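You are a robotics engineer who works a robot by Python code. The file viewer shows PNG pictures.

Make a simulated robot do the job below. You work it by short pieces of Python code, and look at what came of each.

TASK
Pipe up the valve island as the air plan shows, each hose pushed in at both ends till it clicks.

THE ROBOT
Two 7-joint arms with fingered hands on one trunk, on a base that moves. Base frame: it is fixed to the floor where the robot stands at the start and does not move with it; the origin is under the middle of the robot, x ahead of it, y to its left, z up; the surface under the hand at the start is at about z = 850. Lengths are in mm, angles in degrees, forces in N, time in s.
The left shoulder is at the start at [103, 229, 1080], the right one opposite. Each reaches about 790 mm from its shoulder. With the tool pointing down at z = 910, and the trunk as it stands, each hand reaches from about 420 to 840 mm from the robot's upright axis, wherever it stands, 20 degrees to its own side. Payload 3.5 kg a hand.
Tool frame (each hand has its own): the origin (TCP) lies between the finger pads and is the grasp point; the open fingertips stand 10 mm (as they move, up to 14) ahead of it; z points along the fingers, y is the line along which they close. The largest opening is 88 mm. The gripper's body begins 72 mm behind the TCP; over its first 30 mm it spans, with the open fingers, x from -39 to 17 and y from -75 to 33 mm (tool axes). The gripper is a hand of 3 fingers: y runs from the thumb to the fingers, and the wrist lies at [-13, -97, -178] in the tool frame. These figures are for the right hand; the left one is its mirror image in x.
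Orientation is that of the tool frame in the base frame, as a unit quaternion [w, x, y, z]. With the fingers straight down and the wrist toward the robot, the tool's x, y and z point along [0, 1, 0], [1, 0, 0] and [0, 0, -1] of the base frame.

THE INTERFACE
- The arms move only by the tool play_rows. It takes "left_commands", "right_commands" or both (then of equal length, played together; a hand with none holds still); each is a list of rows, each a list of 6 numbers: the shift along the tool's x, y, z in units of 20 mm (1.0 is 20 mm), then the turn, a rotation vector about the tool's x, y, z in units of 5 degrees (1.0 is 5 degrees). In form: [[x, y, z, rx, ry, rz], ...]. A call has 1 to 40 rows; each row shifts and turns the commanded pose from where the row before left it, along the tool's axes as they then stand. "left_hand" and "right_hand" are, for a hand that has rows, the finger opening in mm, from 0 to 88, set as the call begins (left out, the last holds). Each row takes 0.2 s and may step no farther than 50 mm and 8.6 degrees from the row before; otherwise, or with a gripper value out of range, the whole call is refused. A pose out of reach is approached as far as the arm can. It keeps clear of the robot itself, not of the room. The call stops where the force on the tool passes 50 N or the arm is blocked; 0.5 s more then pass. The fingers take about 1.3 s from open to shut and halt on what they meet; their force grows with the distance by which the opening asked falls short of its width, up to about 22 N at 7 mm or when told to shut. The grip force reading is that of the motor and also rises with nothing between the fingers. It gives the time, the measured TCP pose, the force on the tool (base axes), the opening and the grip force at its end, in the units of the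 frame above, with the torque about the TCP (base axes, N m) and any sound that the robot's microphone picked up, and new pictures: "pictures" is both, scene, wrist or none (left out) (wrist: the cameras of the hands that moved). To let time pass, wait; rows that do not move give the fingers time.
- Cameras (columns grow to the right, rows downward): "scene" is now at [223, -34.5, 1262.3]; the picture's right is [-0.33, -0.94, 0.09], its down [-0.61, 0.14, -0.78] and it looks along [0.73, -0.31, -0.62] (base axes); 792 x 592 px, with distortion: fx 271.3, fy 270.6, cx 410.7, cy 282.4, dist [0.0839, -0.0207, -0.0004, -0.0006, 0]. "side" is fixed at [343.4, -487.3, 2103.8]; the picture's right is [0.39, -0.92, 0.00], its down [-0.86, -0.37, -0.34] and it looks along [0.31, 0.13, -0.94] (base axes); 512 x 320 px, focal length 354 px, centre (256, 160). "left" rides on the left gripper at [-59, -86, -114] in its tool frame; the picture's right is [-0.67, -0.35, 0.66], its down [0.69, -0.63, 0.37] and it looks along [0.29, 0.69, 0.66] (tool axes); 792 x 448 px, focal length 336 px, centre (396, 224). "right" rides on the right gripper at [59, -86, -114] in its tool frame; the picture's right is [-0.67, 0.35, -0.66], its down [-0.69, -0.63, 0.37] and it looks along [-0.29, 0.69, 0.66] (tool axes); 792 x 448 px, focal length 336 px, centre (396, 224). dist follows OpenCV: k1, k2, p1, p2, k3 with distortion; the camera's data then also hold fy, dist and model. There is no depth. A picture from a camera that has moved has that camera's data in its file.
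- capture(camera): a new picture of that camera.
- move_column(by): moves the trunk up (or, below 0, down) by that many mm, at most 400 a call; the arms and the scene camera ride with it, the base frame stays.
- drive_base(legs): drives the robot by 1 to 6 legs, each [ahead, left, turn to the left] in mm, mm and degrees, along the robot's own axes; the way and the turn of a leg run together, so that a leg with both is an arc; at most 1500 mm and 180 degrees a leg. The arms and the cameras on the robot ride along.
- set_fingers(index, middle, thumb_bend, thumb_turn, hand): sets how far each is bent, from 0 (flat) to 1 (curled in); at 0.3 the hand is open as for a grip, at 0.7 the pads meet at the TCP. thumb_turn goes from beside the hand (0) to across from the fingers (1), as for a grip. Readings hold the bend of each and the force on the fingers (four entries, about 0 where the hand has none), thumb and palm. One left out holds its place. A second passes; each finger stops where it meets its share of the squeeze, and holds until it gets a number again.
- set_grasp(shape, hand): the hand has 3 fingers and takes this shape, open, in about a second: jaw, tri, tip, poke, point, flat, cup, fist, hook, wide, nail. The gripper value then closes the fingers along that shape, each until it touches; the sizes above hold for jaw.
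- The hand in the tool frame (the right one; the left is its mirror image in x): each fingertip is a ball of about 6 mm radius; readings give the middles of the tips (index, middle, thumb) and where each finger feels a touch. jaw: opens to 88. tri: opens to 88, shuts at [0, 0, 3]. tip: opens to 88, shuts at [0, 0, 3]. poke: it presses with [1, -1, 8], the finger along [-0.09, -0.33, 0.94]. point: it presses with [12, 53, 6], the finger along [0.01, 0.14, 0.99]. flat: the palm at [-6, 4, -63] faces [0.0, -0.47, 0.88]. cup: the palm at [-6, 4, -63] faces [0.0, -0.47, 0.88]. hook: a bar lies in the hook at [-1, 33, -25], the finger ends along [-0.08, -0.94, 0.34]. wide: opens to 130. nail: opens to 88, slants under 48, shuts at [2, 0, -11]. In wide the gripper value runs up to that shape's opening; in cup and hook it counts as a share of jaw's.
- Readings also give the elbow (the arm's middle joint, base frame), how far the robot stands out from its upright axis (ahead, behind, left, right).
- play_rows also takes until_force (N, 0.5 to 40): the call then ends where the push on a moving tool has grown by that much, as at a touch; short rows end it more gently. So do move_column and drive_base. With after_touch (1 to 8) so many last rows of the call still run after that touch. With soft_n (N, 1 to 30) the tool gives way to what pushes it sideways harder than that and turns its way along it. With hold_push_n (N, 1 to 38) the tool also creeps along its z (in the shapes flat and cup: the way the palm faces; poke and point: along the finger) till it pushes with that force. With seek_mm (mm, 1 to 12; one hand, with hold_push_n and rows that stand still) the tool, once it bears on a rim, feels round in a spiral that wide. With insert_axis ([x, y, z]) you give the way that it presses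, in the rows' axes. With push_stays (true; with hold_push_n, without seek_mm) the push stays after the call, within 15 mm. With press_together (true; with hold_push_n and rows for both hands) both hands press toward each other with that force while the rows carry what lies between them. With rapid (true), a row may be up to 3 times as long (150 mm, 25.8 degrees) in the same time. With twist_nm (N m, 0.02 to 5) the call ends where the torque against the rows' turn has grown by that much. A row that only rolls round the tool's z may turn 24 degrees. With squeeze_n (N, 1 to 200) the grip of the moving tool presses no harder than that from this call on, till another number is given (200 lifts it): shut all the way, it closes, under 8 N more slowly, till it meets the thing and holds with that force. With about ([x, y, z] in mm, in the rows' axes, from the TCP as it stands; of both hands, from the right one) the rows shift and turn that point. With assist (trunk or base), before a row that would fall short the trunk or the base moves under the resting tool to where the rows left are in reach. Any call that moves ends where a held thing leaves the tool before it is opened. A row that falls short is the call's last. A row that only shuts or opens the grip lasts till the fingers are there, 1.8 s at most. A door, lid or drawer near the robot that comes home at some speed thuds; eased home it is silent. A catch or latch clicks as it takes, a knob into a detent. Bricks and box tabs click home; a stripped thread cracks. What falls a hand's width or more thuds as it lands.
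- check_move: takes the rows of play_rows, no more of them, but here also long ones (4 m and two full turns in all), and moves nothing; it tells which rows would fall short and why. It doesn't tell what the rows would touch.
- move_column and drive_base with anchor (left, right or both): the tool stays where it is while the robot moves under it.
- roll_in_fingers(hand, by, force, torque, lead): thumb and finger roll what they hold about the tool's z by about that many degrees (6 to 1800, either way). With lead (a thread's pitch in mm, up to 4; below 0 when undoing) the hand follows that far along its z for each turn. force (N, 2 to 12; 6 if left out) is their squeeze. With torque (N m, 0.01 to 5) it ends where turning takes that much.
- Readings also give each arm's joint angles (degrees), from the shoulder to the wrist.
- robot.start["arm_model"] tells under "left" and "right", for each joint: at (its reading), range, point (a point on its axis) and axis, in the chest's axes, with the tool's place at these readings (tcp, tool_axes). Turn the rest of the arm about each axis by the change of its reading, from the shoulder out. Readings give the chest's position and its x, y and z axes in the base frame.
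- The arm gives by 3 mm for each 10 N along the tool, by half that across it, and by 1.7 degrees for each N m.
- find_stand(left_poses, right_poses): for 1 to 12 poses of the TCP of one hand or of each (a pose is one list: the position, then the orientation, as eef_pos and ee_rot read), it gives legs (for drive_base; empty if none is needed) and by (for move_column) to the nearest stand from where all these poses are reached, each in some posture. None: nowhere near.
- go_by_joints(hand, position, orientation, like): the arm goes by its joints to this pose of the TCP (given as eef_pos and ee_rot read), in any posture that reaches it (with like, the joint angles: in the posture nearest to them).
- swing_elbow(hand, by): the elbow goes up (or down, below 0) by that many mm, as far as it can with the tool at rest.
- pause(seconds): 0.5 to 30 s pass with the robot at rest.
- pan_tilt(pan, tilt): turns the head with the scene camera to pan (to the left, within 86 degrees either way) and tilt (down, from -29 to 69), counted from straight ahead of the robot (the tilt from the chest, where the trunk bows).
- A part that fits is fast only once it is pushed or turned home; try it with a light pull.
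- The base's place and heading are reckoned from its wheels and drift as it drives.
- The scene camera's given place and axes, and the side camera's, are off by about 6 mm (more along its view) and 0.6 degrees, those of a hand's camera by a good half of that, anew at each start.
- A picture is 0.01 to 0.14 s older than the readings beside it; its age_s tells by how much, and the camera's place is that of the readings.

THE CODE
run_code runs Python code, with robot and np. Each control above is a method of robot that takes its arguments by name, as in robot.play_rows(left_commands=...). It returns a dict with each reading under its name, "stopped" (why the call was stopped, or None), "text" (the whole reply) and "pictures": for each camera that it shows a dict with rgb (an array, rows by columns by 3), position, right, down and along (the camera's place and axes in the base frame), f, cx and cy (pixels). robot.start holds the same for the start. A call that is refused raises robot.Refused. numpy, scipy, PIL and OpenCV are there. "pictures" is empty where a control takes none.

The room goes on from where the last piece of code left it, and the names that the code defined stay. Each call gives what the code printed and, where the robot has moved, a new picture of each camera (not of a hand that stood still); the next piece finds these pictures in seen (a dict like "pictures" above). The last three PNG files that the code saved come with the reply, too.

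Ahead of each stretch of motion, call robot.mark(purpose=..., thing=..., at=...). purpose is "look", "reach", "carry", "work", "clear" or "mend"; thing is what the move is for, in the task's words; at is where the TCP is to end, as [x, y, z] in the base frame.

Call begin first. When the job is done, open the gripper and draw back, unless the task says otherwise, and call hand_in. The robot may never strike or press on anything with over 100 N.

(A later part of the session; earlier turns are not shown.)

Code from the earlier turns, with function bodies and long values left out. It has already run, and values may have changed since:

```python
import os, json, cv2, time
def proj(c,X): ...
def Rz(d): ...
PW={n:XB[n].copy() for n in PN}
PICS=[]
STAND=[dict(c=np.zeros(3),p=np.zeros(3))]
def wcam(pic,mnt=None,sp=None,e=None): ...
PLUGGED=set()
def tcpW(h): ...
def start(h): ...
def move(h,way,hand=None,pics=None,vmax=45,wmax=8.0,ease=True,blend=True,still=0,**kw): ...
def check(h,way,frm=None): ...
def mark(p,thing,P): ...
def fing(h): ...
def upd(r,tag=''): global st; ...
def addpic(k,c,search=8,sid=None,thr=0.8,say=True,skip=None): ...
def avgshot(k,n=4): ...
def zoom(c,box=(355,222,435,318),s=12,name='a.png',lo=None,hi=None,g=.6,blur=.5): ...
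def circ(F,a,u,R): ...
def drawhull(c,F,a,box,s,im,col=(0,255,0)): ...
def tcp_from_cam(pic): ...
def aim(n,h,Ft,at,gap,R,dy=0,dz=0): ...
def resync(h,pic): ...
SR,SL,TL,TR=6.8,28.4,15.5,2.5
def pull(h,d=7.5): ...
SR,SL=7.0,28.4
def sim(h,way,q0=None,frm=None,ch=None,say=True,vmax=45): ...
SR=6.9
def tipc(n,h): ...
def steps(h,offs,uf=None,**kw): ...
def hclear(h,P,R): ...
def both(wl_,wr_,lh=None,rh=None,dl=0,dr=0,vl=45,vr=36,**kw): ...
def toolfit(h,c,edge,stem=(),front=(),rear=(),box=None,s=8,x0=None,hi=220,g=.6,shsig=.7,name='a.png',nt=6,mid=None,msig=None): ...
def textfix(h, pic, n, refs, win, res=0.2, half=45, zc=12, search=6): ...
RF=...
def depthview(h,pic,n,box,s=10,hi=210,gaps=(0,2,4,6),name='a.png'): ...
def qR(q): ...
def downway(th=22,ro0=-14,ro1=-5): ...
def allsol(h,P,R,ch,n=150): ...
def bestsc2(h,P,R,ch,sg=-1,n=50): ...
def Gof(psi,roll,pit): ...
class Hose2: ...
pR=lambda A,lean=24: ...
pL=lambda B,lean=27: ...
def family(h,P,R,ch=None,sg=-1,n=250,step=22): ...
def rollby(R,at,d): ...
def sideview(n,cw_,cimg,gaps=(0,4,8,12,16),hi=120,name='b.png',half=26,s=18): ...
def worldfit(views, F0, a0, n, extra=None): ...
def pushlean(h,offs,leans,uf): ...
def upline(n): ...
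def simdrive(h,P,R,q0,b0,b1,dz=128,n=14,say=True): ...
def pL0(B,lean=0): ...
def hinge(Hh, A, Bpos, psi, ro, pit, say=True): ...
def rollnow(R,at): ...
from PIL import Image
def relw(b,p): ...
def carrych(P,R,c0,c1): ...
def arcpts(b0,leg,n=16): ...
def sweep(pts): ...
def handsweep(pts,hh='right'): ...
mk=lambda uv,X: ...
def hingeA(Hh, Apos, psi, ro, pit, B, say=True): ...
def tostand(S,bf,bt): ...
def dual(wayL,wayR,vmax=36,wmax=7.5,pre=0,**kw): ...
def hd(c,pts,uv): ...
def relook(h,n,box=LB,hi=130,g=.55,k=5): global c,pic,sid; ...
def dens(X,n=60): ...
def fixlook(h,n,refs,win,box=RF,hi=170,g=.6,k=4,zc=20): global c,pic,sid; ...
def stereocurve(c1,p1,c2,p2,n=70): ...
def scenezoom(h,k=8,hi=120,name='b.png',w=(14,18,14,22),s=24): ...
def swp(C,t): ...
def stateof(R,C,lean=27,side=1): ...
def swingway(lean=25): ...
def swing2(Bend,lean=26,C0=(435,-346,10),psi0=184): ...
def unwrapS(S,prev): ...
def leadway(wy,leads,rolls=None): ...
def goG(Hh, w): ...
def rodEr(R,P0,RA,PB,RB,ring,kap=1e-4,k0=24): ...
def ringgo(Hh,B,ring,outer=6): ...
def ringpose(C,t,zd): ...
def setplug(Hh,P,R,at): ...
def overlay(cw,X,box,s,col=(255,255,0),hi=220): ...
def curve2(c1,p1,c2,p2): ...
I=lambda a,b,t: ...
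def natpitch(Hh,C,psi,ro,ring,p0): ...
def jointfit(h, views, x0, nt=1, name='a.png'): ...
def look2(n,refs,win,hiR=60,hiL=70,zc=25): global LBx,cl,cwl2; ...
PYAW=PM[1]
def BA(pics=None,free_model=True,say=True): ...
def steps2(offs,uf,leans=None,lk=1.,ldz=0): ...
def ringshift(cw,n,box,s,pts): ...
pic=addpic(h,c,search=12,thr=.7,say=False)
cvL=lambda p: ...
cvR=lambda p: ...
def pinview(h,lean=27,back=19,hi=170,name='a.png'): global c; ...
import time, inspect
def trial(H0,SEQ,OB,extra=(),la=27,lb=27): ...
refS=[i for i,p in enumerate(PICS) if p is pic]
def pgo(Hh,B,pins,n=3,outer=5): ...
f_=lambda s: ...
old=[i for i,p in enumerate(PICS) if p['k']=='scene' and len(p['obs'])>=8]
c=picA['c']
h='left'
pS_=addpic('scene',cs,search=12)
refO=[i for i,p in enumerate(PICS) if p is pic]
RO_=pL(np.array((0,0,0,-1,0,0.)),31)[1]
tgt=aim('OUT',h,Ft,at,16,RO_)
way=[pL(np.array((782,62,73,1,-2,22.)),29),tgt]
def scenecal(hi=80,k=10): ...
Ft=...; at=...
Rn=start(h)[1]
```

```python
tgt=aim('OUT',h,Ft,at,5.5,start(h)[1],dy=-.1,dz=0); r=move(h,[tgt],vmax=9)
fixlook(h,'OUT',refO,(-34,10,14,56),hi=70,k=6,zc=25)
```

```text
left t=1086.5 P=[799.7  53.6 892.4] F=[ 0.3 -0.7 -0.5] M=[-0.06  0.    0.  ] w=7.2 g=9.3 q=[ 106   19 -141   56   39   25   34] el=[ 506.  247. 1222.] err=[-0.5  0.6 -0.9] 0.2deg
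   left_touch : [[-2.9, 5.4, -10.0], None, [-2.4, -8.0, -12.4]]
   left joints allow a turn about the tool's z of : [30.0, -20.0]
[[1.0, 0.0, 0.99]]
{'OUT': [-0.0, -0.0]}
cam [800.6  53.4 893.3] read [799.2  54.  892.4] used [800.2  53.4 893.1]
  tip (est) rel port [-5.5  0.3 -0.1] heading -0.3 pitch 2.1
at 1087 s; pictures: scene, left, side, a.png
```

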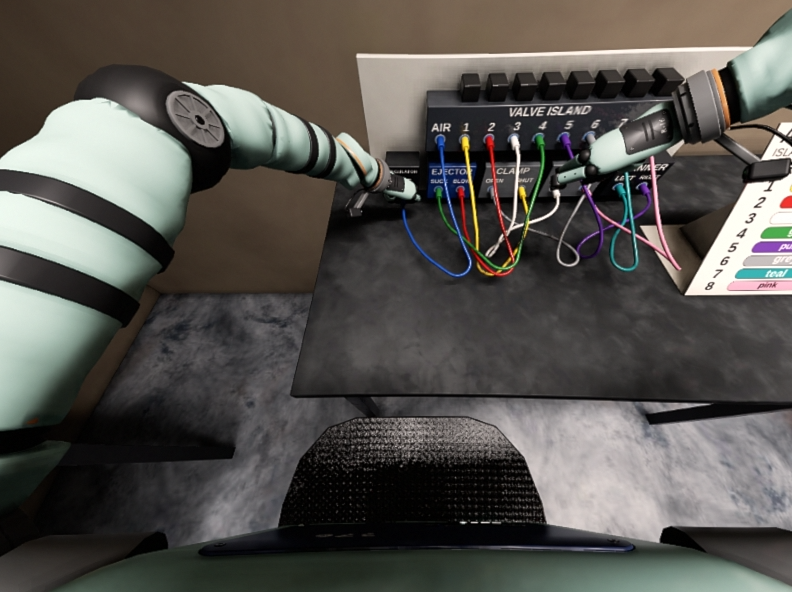

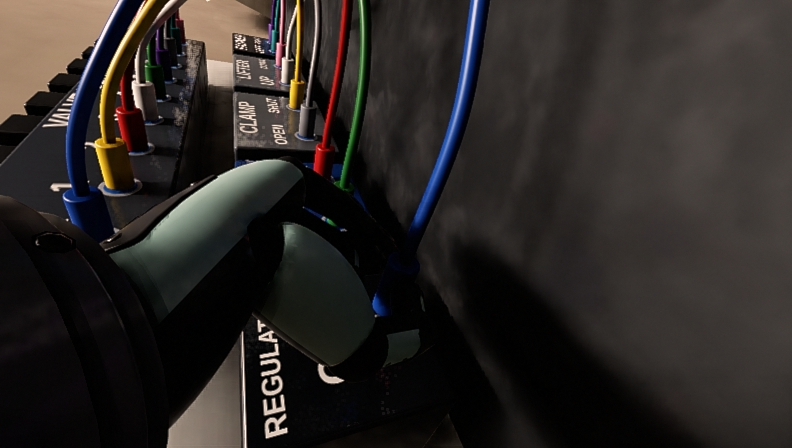

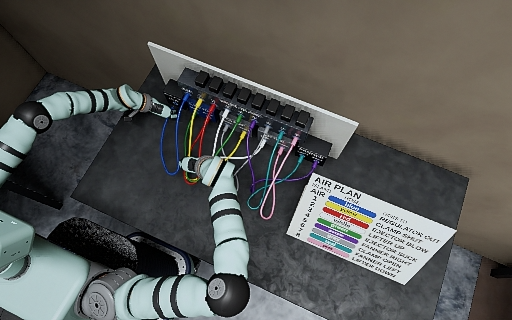

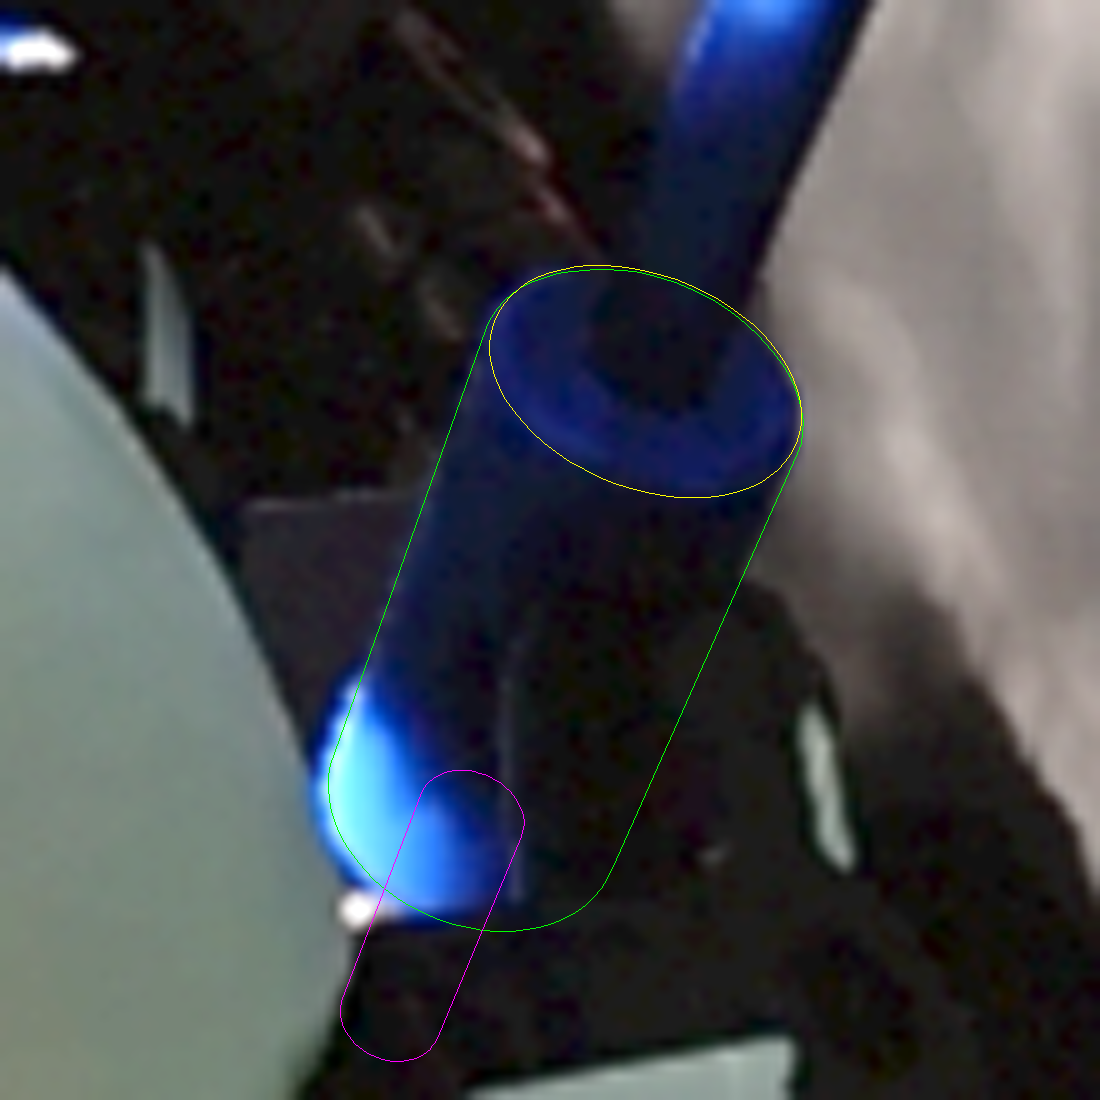

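```python
mark('work','blue hose plug into OUT',aim('OUT',h,Ft,at,-TL,RO_)[0])
r=steps(h,[(2.5,-.2,0),(5,-.3,0),(7,-.3,0),(9,-.3,.1),(11,-.3,.1)],uf=5.5); print(r['stopped']); tipc('OUT',h)
fixlook(h,'OUT',refO,(-34,10,36,56),hi=70,k=4,zc=25)
```

```text
left t=1088.0 P=[809.4  51.8 891.8] F=[-3.   0.  -0.5] M=[ 0.01 -0.01  0.04] w=7.4 g=18.8 q=[ 104   19 -138   50   27   27   42] el=[ 510.  253. 1208.] err=[-1.9 -1.1 -1.4] 0.2deg
   left_touch : [[-2.0, 5.0, -10.3], None, [-2.6, -8.3, -10.6]]
   left joints allow a turn about the tool's z of : [20.0, -160.0]
  tips [[-3.2, 7.8, -11.3], [6.4, -2.3, -50.1], [-3.8, -12.1, -12.5]] ff [11.1, 0.0, 0.0, 0.1, 11.0, 0.0] touch [[-2.0, 5.0, -10.3], None, [-2.6, -8.3, -10.6]]
None
  tip (est) rel port [ 5.5 -0.  -0. ] heading -0.3 pitch 2.1
[[1.0, 0.0, 0.98]]
{'OUT': [-0.0, -0.0]}
cam [809.8  53.1 893.5] read [809.4  52.  891.8] used [810.1  52.9 893.1]
  tip (est) rel port [ 4.4 -0.1 -0.2] heading -0.3 pitch 2.1
at 1088 s; pictures: scene, left, side, a.png
```

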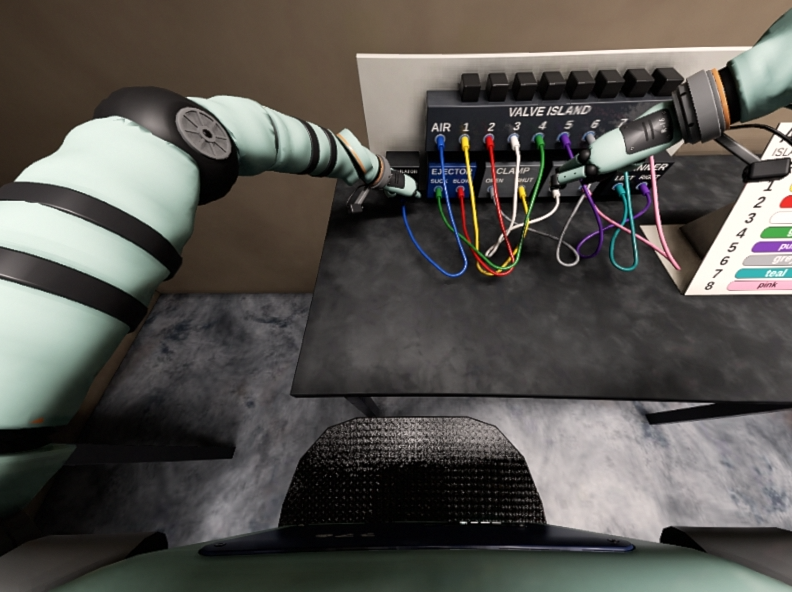

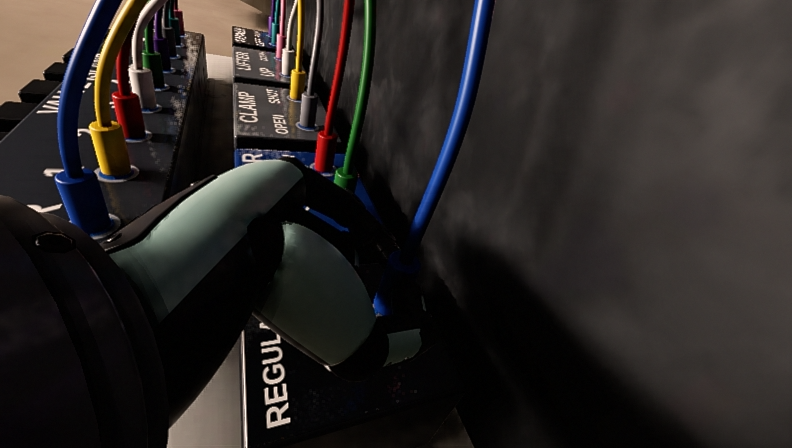

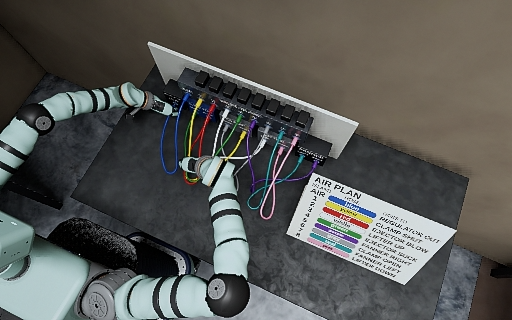

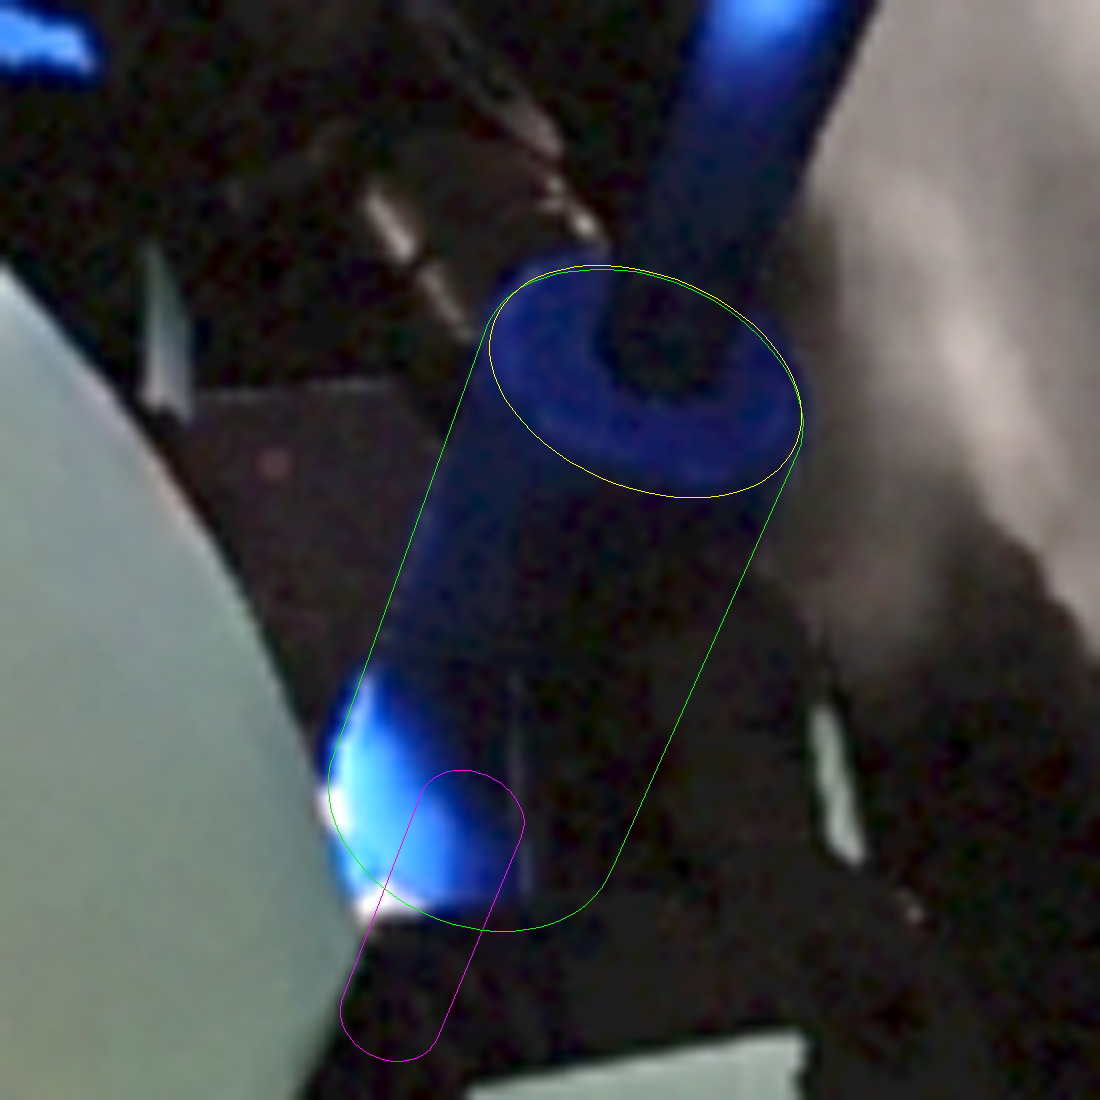

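```python
r=pushlean(h,[(3,0,.2),(6,0,.5),(9,0,.7),(12,0,.9),(15,0,1),(17.5,0,1),(20,0,1)],[.2,.4,.6,.8,1,1,1],18); print(r['stopped'])
fixlook(h,'OUT',refO,(-34,10,36,56),hi=70,k=4,zc=25); depthview(h,pic,'OUT',RF,hi=70)
```

```text
left t=1089.9 P=[826.1  52.5 892.7] F=[-18.9   3.6  -4.1] M=[-0.03 -0.14 -0.1 ] w=8.7 g=22.3 q=[  98   18 -131   40   10   31   52] el=[ 506.  249. 1181.] err=[-4.1  0.1 -1.5] 0.3deg
   left_touch : [[-1.9, 5.0, -9.6], None, [-3.9, -8.2, -13.0]]
   left joints allow a turn about the tool's z of : [10.0, -150.0]
   heard : snap
  tips [[-3.2, 7.8, -11.3], [6.4, -2.3, -50.1], [-5.3, -12.0, -13.0]] ff [21.1, 0.0, 0.0, 0.0, 24.3, 0.1] touch [[-1.9, 5.0, -9.6], None, [-3.9, -8.2, -13.0]]
None
[[-0.2, -0.2, 0.98]]
{'OUT': [0.0, 0.0]}
cam [825.6  52.8 893.6] read [825.9  52.7 892.7] used [826.8  52.7 893.6]
  tip (est) rel port [20.9 -0.   0.7] heading -0.5 pitch 3.0
at 1090 s; pictures: scene, left, side, a.png
```

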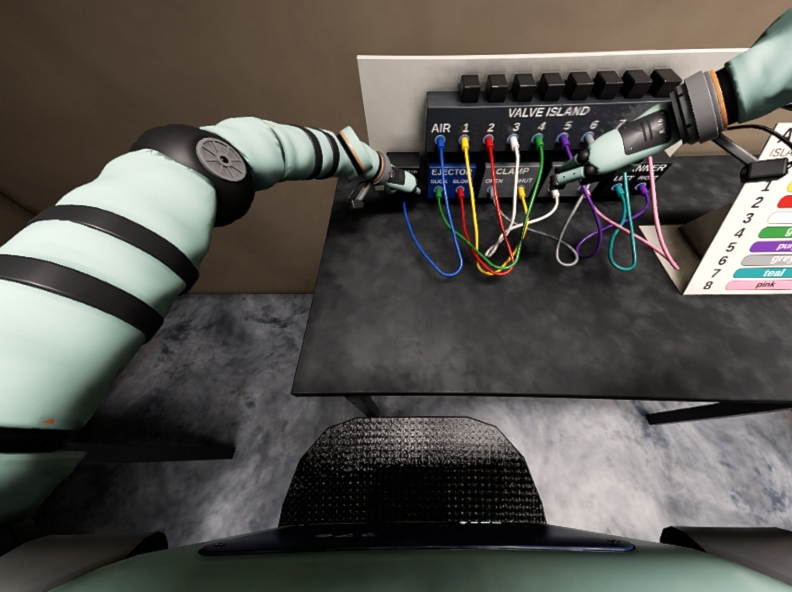

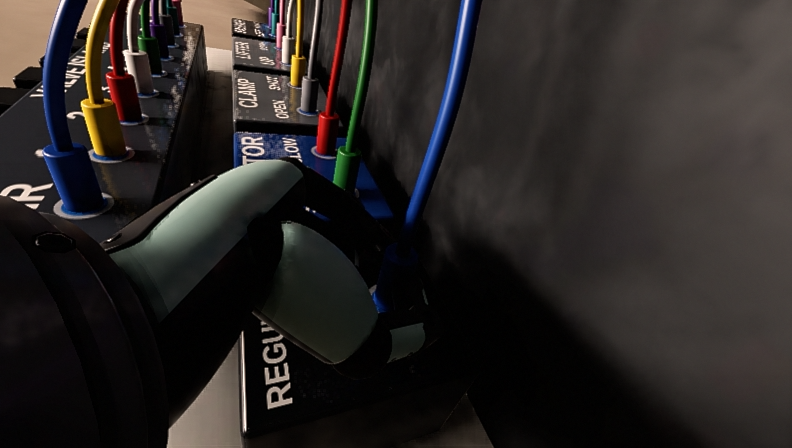

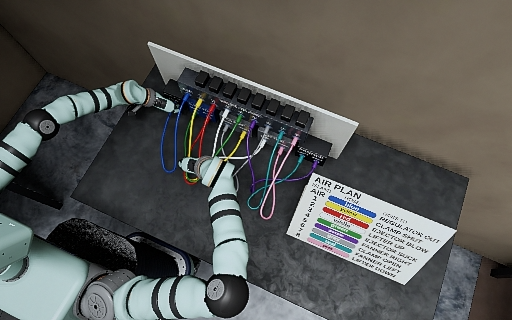

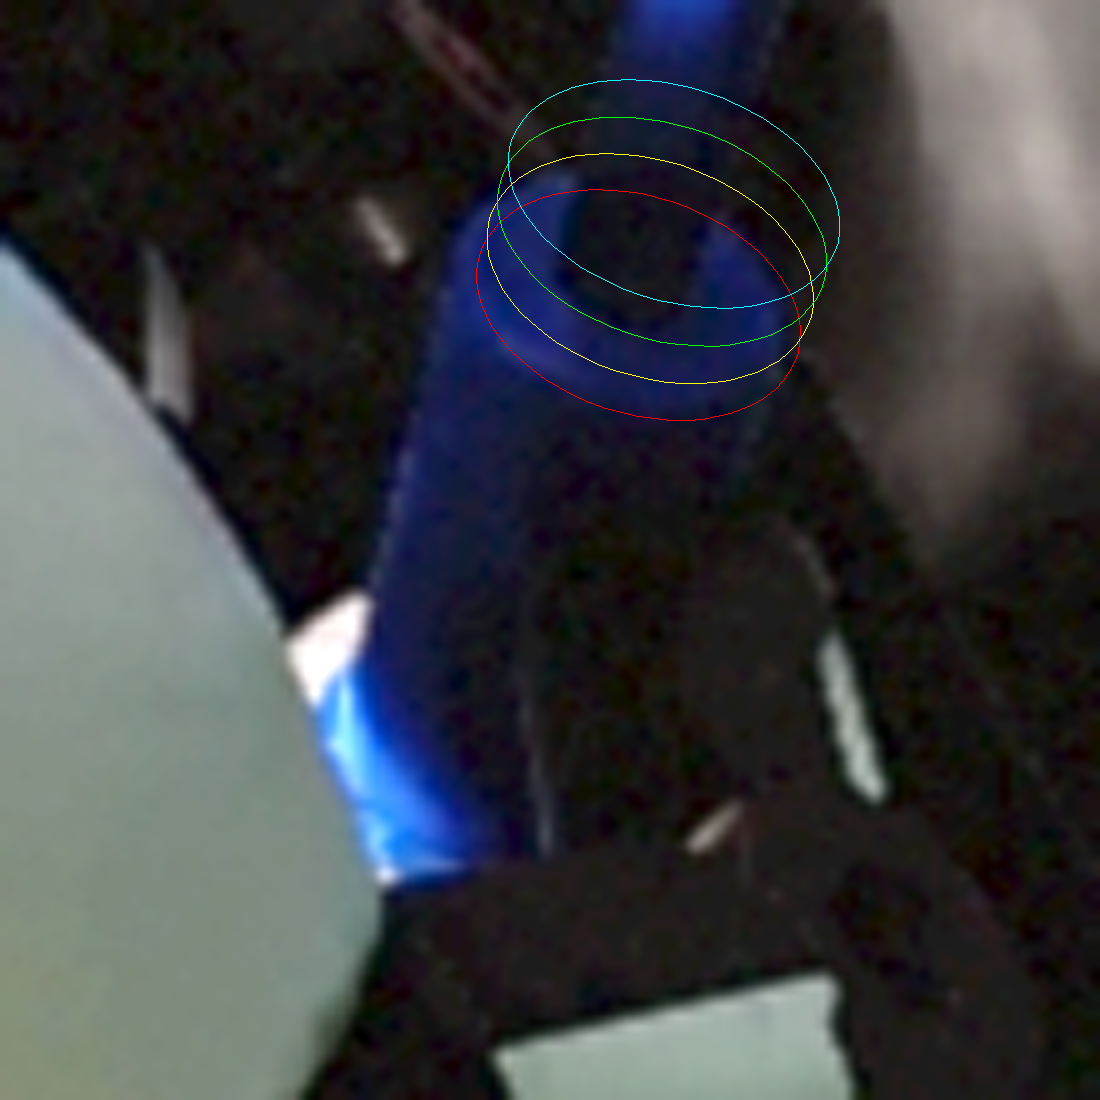

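```python
mark('work','blue hose plug in OUT, light pull',start(h)[0]-[14,0,0])
r=pull(h,14); fixlook(h,'OUT',refO,(-34,10,36,56),hi=70,k=4,zc=25); depthview(h,pic,'OUT',RF,hi=70)
```

```text
left t=1090.9 P=[819.7  53.9 893.3] F=[ 7.8  1.2 -0.6] M=[-0.02  0.11  0.  ] w=6.0 g=22.3 q=[ 100   21 -129   48   11   26   51] el=[ 506.  260. 1195.] err=[ 6.9  0.9 -0.3] 0.4deg
   left_touch : [[-1.2, 5.8, -8.0], None, [-1.1, -7.3, -10.9]]
   left joints allow a turn about the tool's z of : [20.0, -150.0]
  tips [[-3.4, 7.9, -9.8], [6.4, -2.3, -50.1], [-2.9, -10.6, -12.7]] ff [16.6, 0.0, 0.1, 0.1, 18.4, 0.0] touch [[-1.2, 5.8, -8.0], None, [-1.1, -7.3, -10.9]]
[[-0.2, -0.6, 0.98]]
{'OUT': [0.0, 0.0]}
cam [821.3  53.9 893.5] read [819.9  53.9 893.3] used [818.9  53.7 893.5]
  tip (est) rel port [13.   0.8  0.7] heading -0.3 pitch 3.1
at 1091 s; pictures: scene, right, left, side, a.png
```

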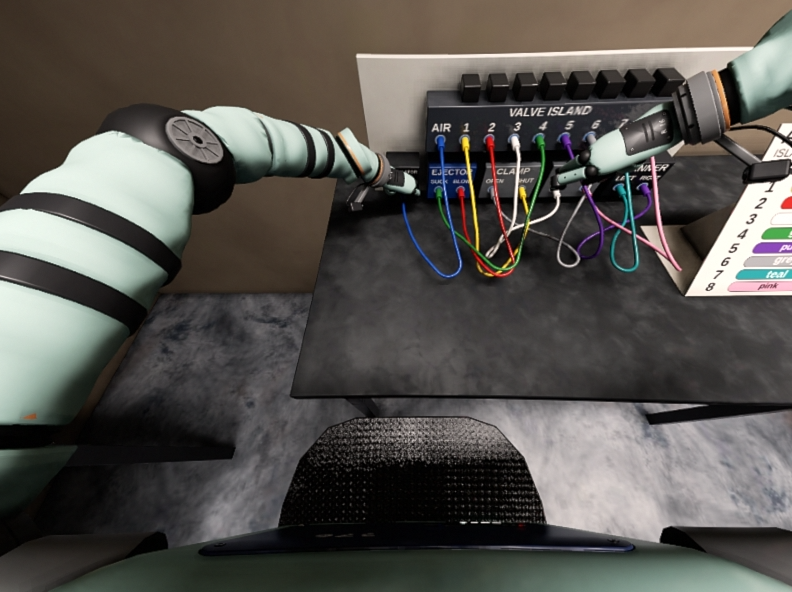

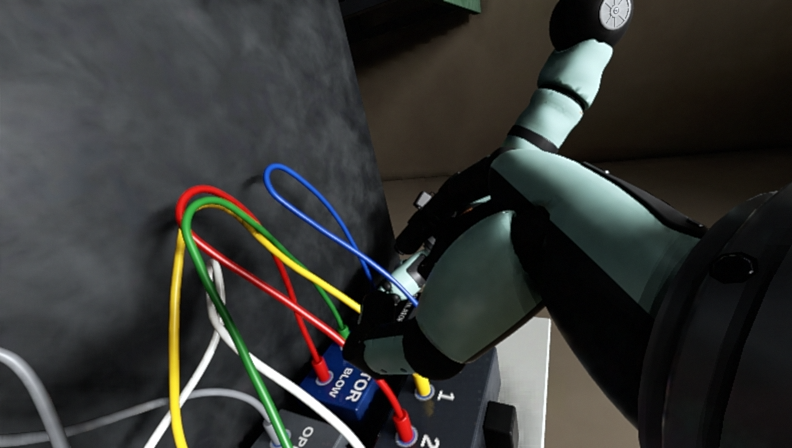

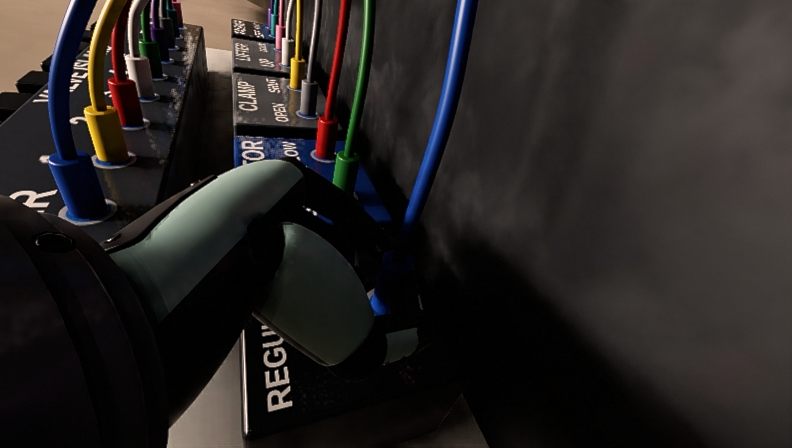

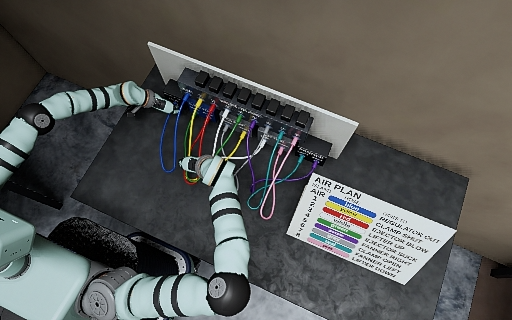

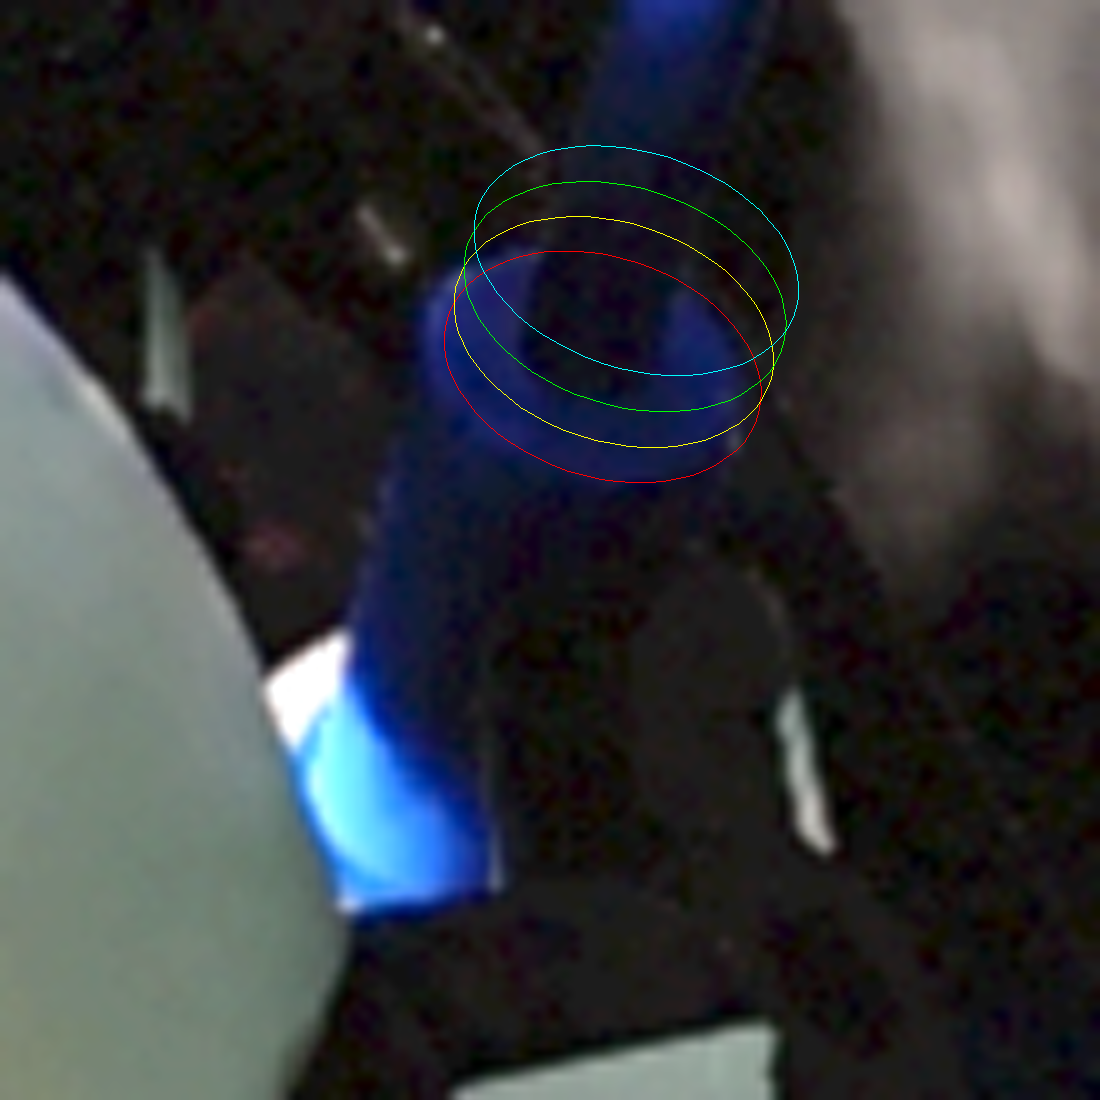

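```python
PLUGGED.add('OUT')
P,R=start('left'); wLr=[(P-26*R[:,2],R),pL(np.array((735,75,135,0,0,0.)),32),pL(np.array((590,175,215,-5,0,0.)),34)]; wRr=[pR(np.array((545,-250,265,12,0,0.)),27)]
print(check('left',wLr),check('right',wRr),hclear('right',*wRr[0]).min()); sim('left',wLr); sim('right',wRr)
mark('clear','blue hose plug in OUT',wLr[-1][0])
r=upd(robot.play_rows(left_commands=[[0]*6]*2,left_hand=24),'open')
P,R=start('left'); wLr[0]=(P-26*R[:,2],R); r=move('left',wLr[:1],vmax=16)
```

```text
('every row is in reach', 7) ('every row is in reach', 2) 242.0
0 q [ 103   25 -125   56    1   21   60] minscore 22 lim 22 arm 174 hand 33 body 222
1 q [ 114   40 -123   86  -27    8   96] minscore 24 lim 24 arm 194 hand 56 body 227
2 q [ 132   75 -130  127  -80   10  137] minscore 13 lim 13 arm 270 hand 140 body 235
0 q [ 126  106 -118  118  -54   62   67] minscore 26 lim 26 arm 265 hand 242 body 290
left t=1095.2 P=[802.5  53.3 916.1] F=[-0.2  0.4  0.3] M=[-0.02 -0.02  0.  ] w=24.7 g=0.1 q=[ 105   25 -129   58   12   20   53] el=[ 509.  275. 1225.] err=[-2.7 -0.6  0.6] 0.1deg
   left joints allow a turn about the tool's z of : [30.0, -170.0]
at 1095 s; pictures: scene, left, side
```

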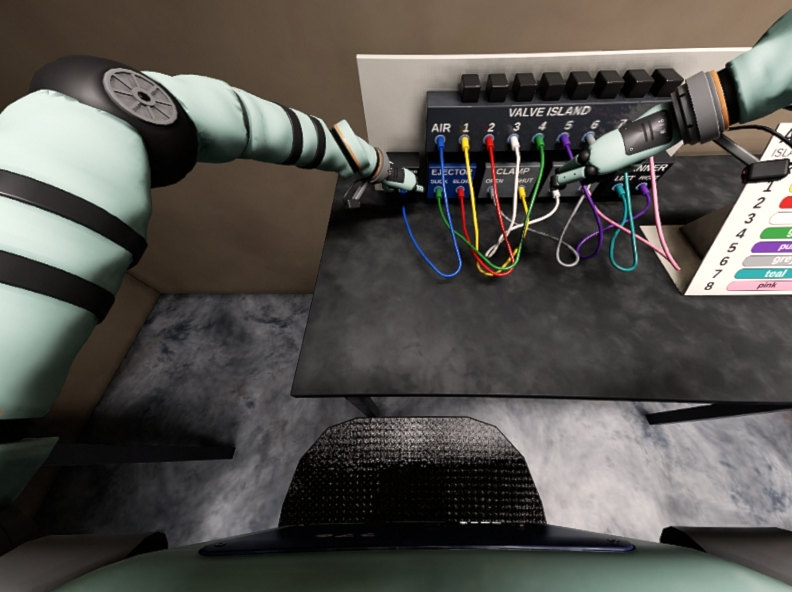

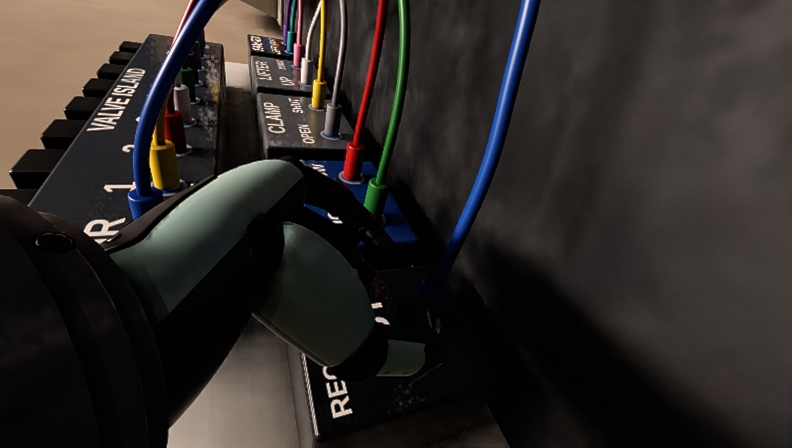

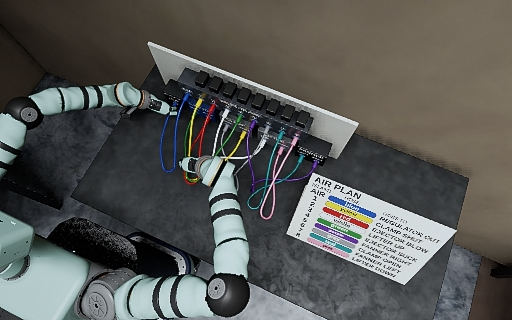

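```python
wLr=[pL(np.array((740,90,135,0,0,0.)),32),pL(np.array((610,190,205,0,0,0.)),30)]; wRr=[pR(np.array((500,-335,240,12,0,0.)),27)]
print(check('left',wLr),check('right',wRr),hclear('right',*wRr[0]).min()); sim('left',wLr); sim('right',wRr)
mark('clear','valve island and hoses',wLr[-1][0])
r=both(wLr,wRr,lh=60,rh=60,vl=34,vr=26)
cs=avgshot('scene',8); pF=addpic('scene',cs,say=False); cwF=wcam(pF)
Image.fromarray(zoom(cs,(375,110,705,300),5,None,hi=230,g=.7)).save('a.png')
cd=avgshot('side',4); Image.fromarray(zoom(cd,(150,60,350,230),7,None,hi=230,g=.7)).save('b.png')
```

```text
('every row is in reach', 7) ('every row is in reach', 4) 207.0
0 q [ 113   42 -124   85  -17   10   83] minscore 22 lim 22 arm 194 hand 55 body 224
1 q [ 131   72 -133  121  -61   10  121] minscore 14 lim 14 arm 276 hand 145 body 249
0 q [ 112  119 -109  115  -57   74   49] minscore 28 lim 28 arm 256 hand 207 body 304
left t=1097.8 P=[ 612.7  189.7 1047.5] F=[ 0.   0.4 -0.4] M=[ 0.02 -0.03  0.  ] w=60.0 g=0.0 q=[ 141   67 -146  123   13    5   54] el=[ 370.  440. 1392.] err=[-4.1  0.9  0.3] 0.3deg
right t=1097.8 P=[ 504.  -333.4 1082.3] F=[1.3 0.  0.2] M=[-0.02 -0.03 -0.02] w=59.8 g=0.0 q=[ 126  121 -120  115  -62   78   51] el=[ 169. -483. 1256.] err=[-1.9 -0.9  0.4] 0.3deg
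at 1098 s; pictures: scene, right, left, side, a.png, b.png
```

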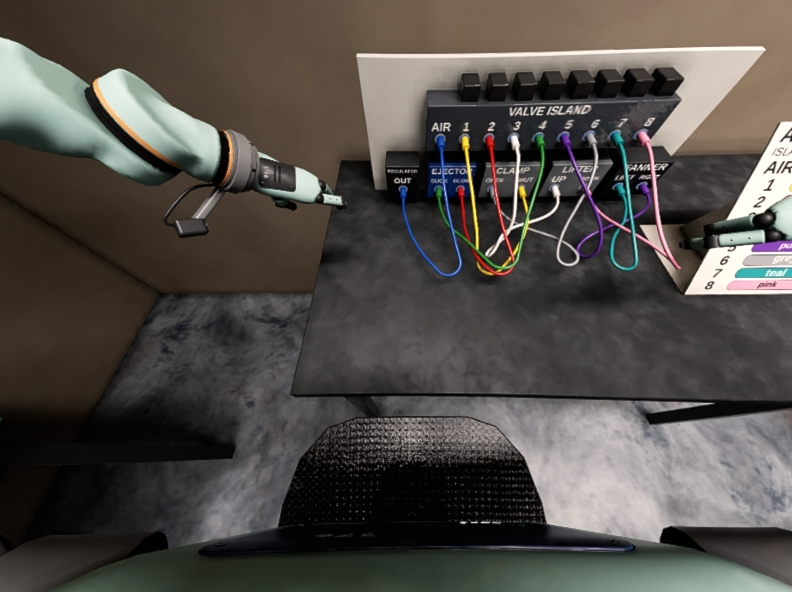

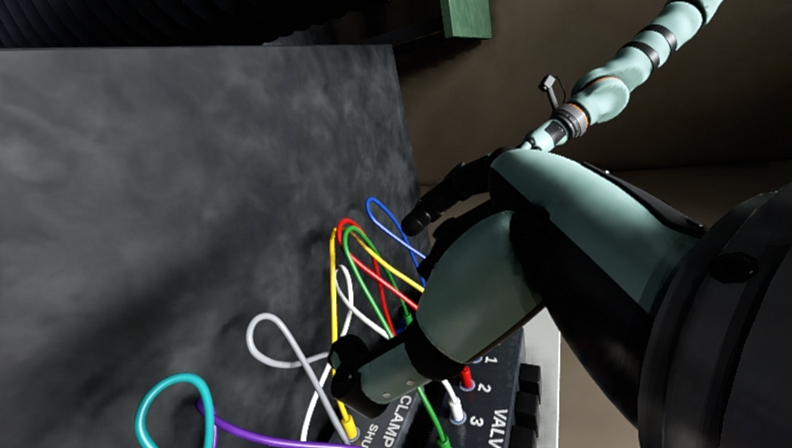

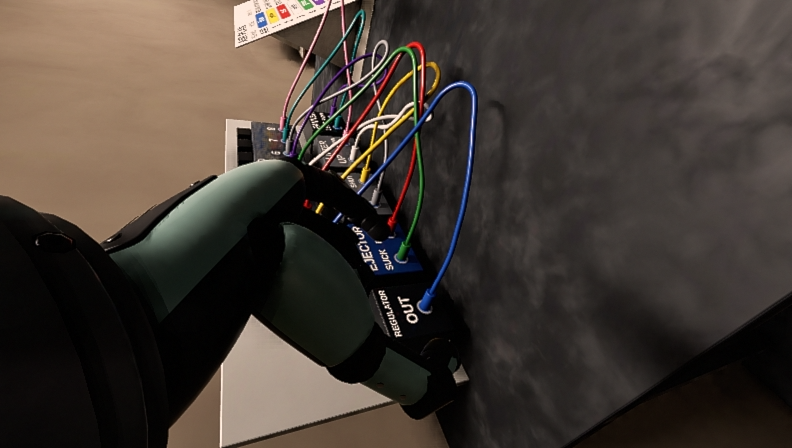

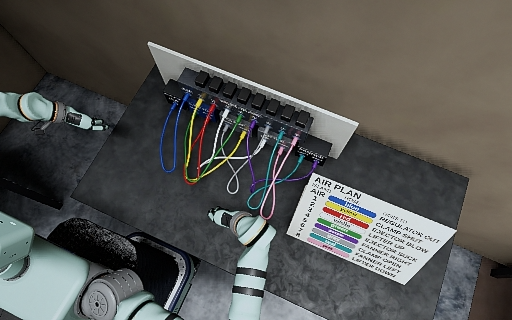

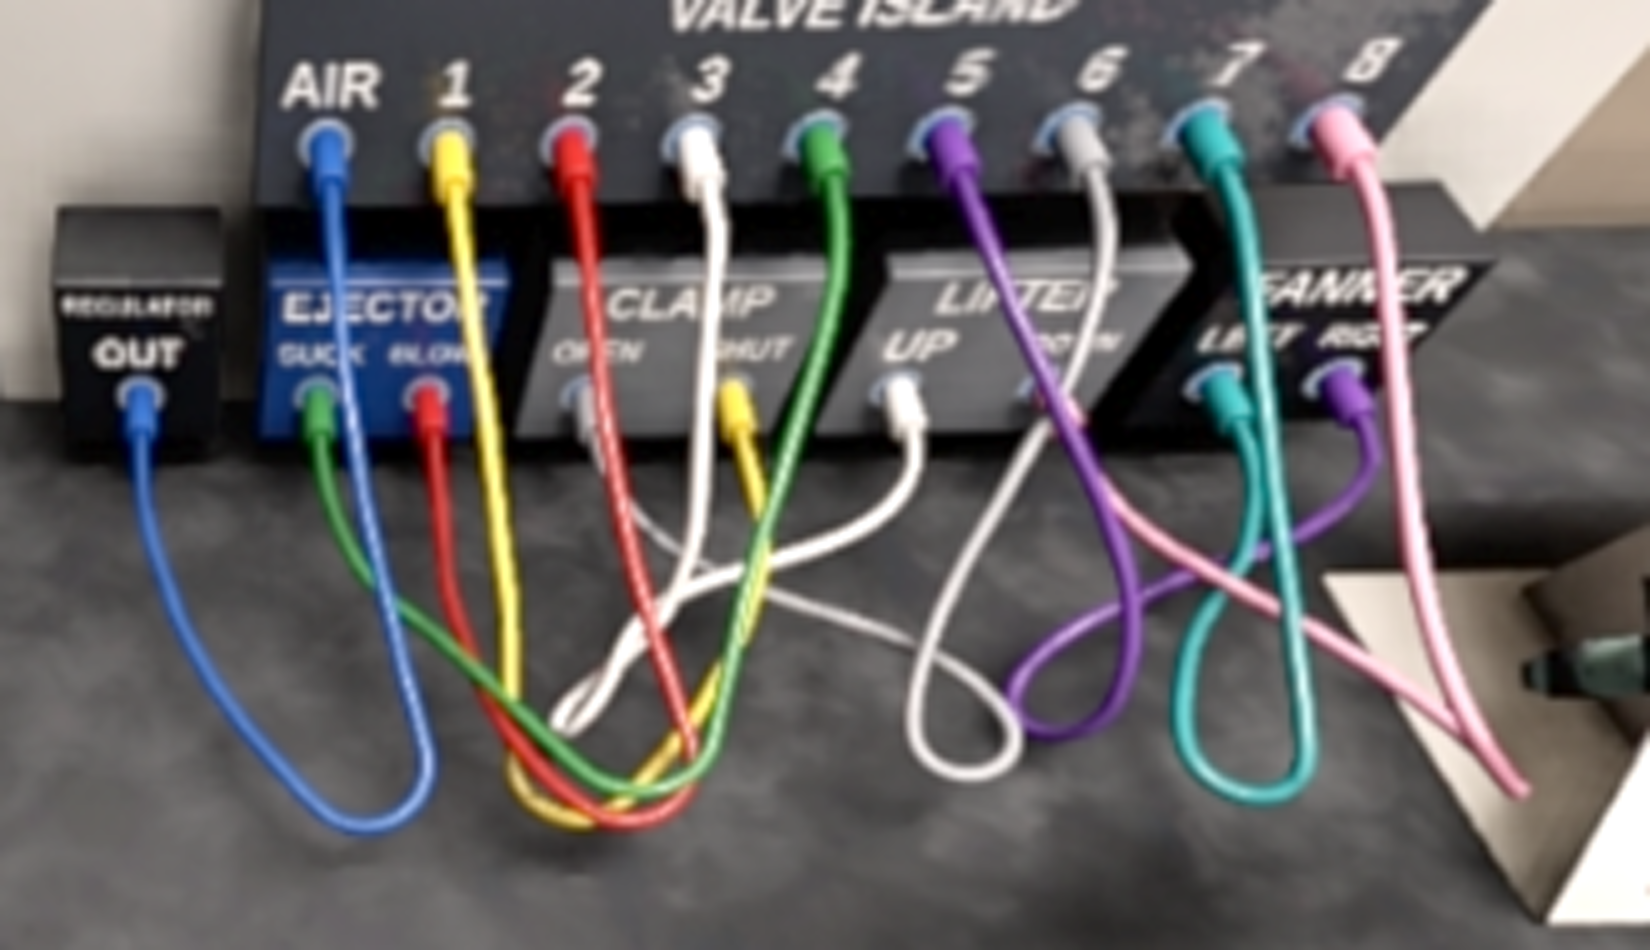

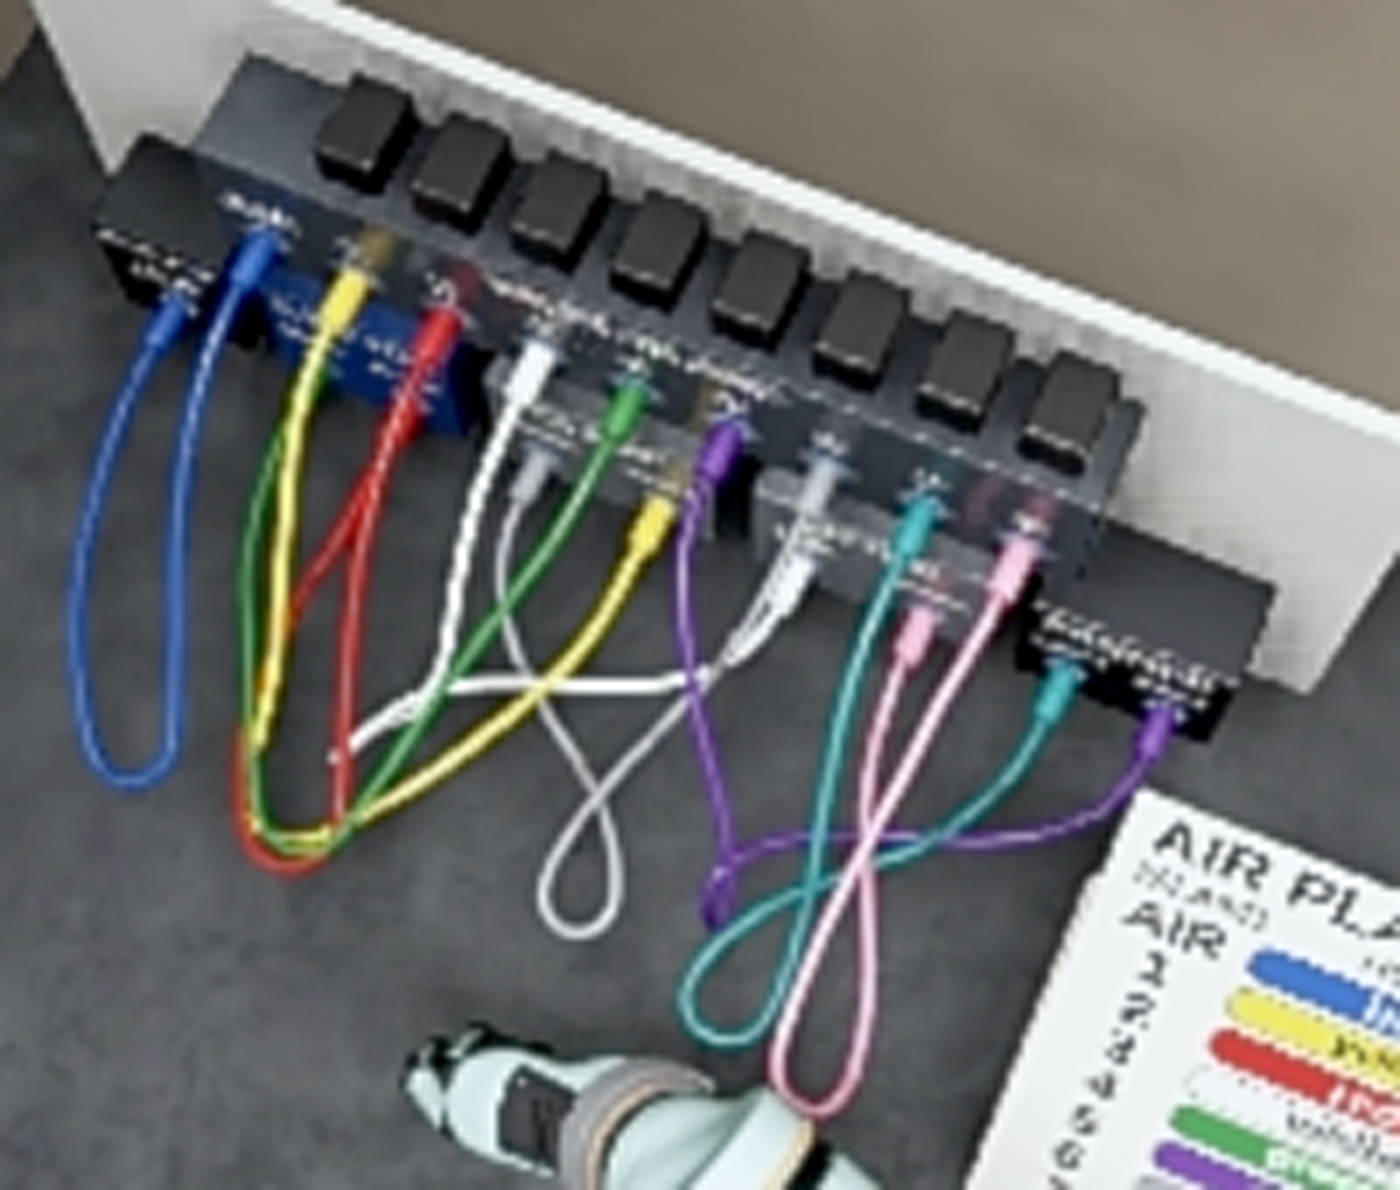

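```python
for n_,win,zc_ in (('AIR',(-18,18,14,36),20),('4',(-12,12,14,36),20),('8',(-12,12,14,36),20),('UP',(-16,16,14,34),20),('OUT',(-20,20,14,34),20)):
    d=textfix('scene',pF,n_,[i for i in old if n_ in PICS[i]['obs']][-4:-1],win,zc=zc_,search=5)
    if not np.isfinite(d).all(): pF['obs'].pop(n_,None)
BA([p for p in PICS if p['s']==len(STAND)-1],free_model=False); cwF=wcam(pF); c2=dict(cwF); c2['cx']+=.5; c2['cy']+=.5; ax_=Rz(PYAW)@[1,0,0]; tiles=[]
for n_ in PW:
    u=proj(cwF,PW[n_]-14*ax_)[0]; b_=(int(u[0]-9),int(u[1]-11),int(u[0]+9),int(u[1]+13)); im=zoom(cs,b_,10,None,hi=230,g=.7).copy()
    for s_,col in ((0,(0,255,255)),(SL,(255,255,0))): cv2.polylines(im,[((proj(c2,circ(PW[n_]-s_*ax_,ax_,0,SR))-b_[:2])*10).astype(np.int32)],True,col,1)
    cv2.putText(im,n_,(3,14),0,.5,(255,255,255),1); tiles.append(im)
Image.fromarray(np.vstack([np.hstack(tiles[:9]),np.hstack(tiles[9:])])).save('a.png')
s0=robot.start['pictures']['side']['rgb']; Image.fromarray(np.vstack([cv2.resize(np.asarray(x,np.uint8),None,fx=2,fy=2,interpolation=cv2.INTER_CUBIC) for x in (s0,np.clip(cd['rgb'],0,255))])).save('b.png'); print(len(PLUGGED),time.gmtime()[3:5])
```

```text
[[-0.6, -0.4, 0.98], [-0.8, -0.4, 0.92], [-0.8, -0.4, 0.91]]
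[[-0.6, -0.4, 0.99], [-0.4, -0.4, 1.0], [-0.6, -0.4, 1.0]]
[[-0.2, 0.0, 0.98], [-0.4, -0.2, 0.98], [-0.2, -0.2, 0.98]]
[[-0.6, -0.2, 0.96], [-0.8, -0.2, 0.68], [-0.6, -0.2, 0.96]]
[[-0.6, -0.2, 0.95], [-0.6, -0.2, 0.95], [-0.6, -0.2, 0.96]]
rms 0.36 panel [ 827.05   -1.04 1027.82  902.8 ] +- [0. 0. 0. 0.] pitch -49.97 stand [14.74  5.88 -2.27] +- [0.34 0.9  0.08]
18 (15, 34)
at 1098 s; pictures: a.png, b.png
```

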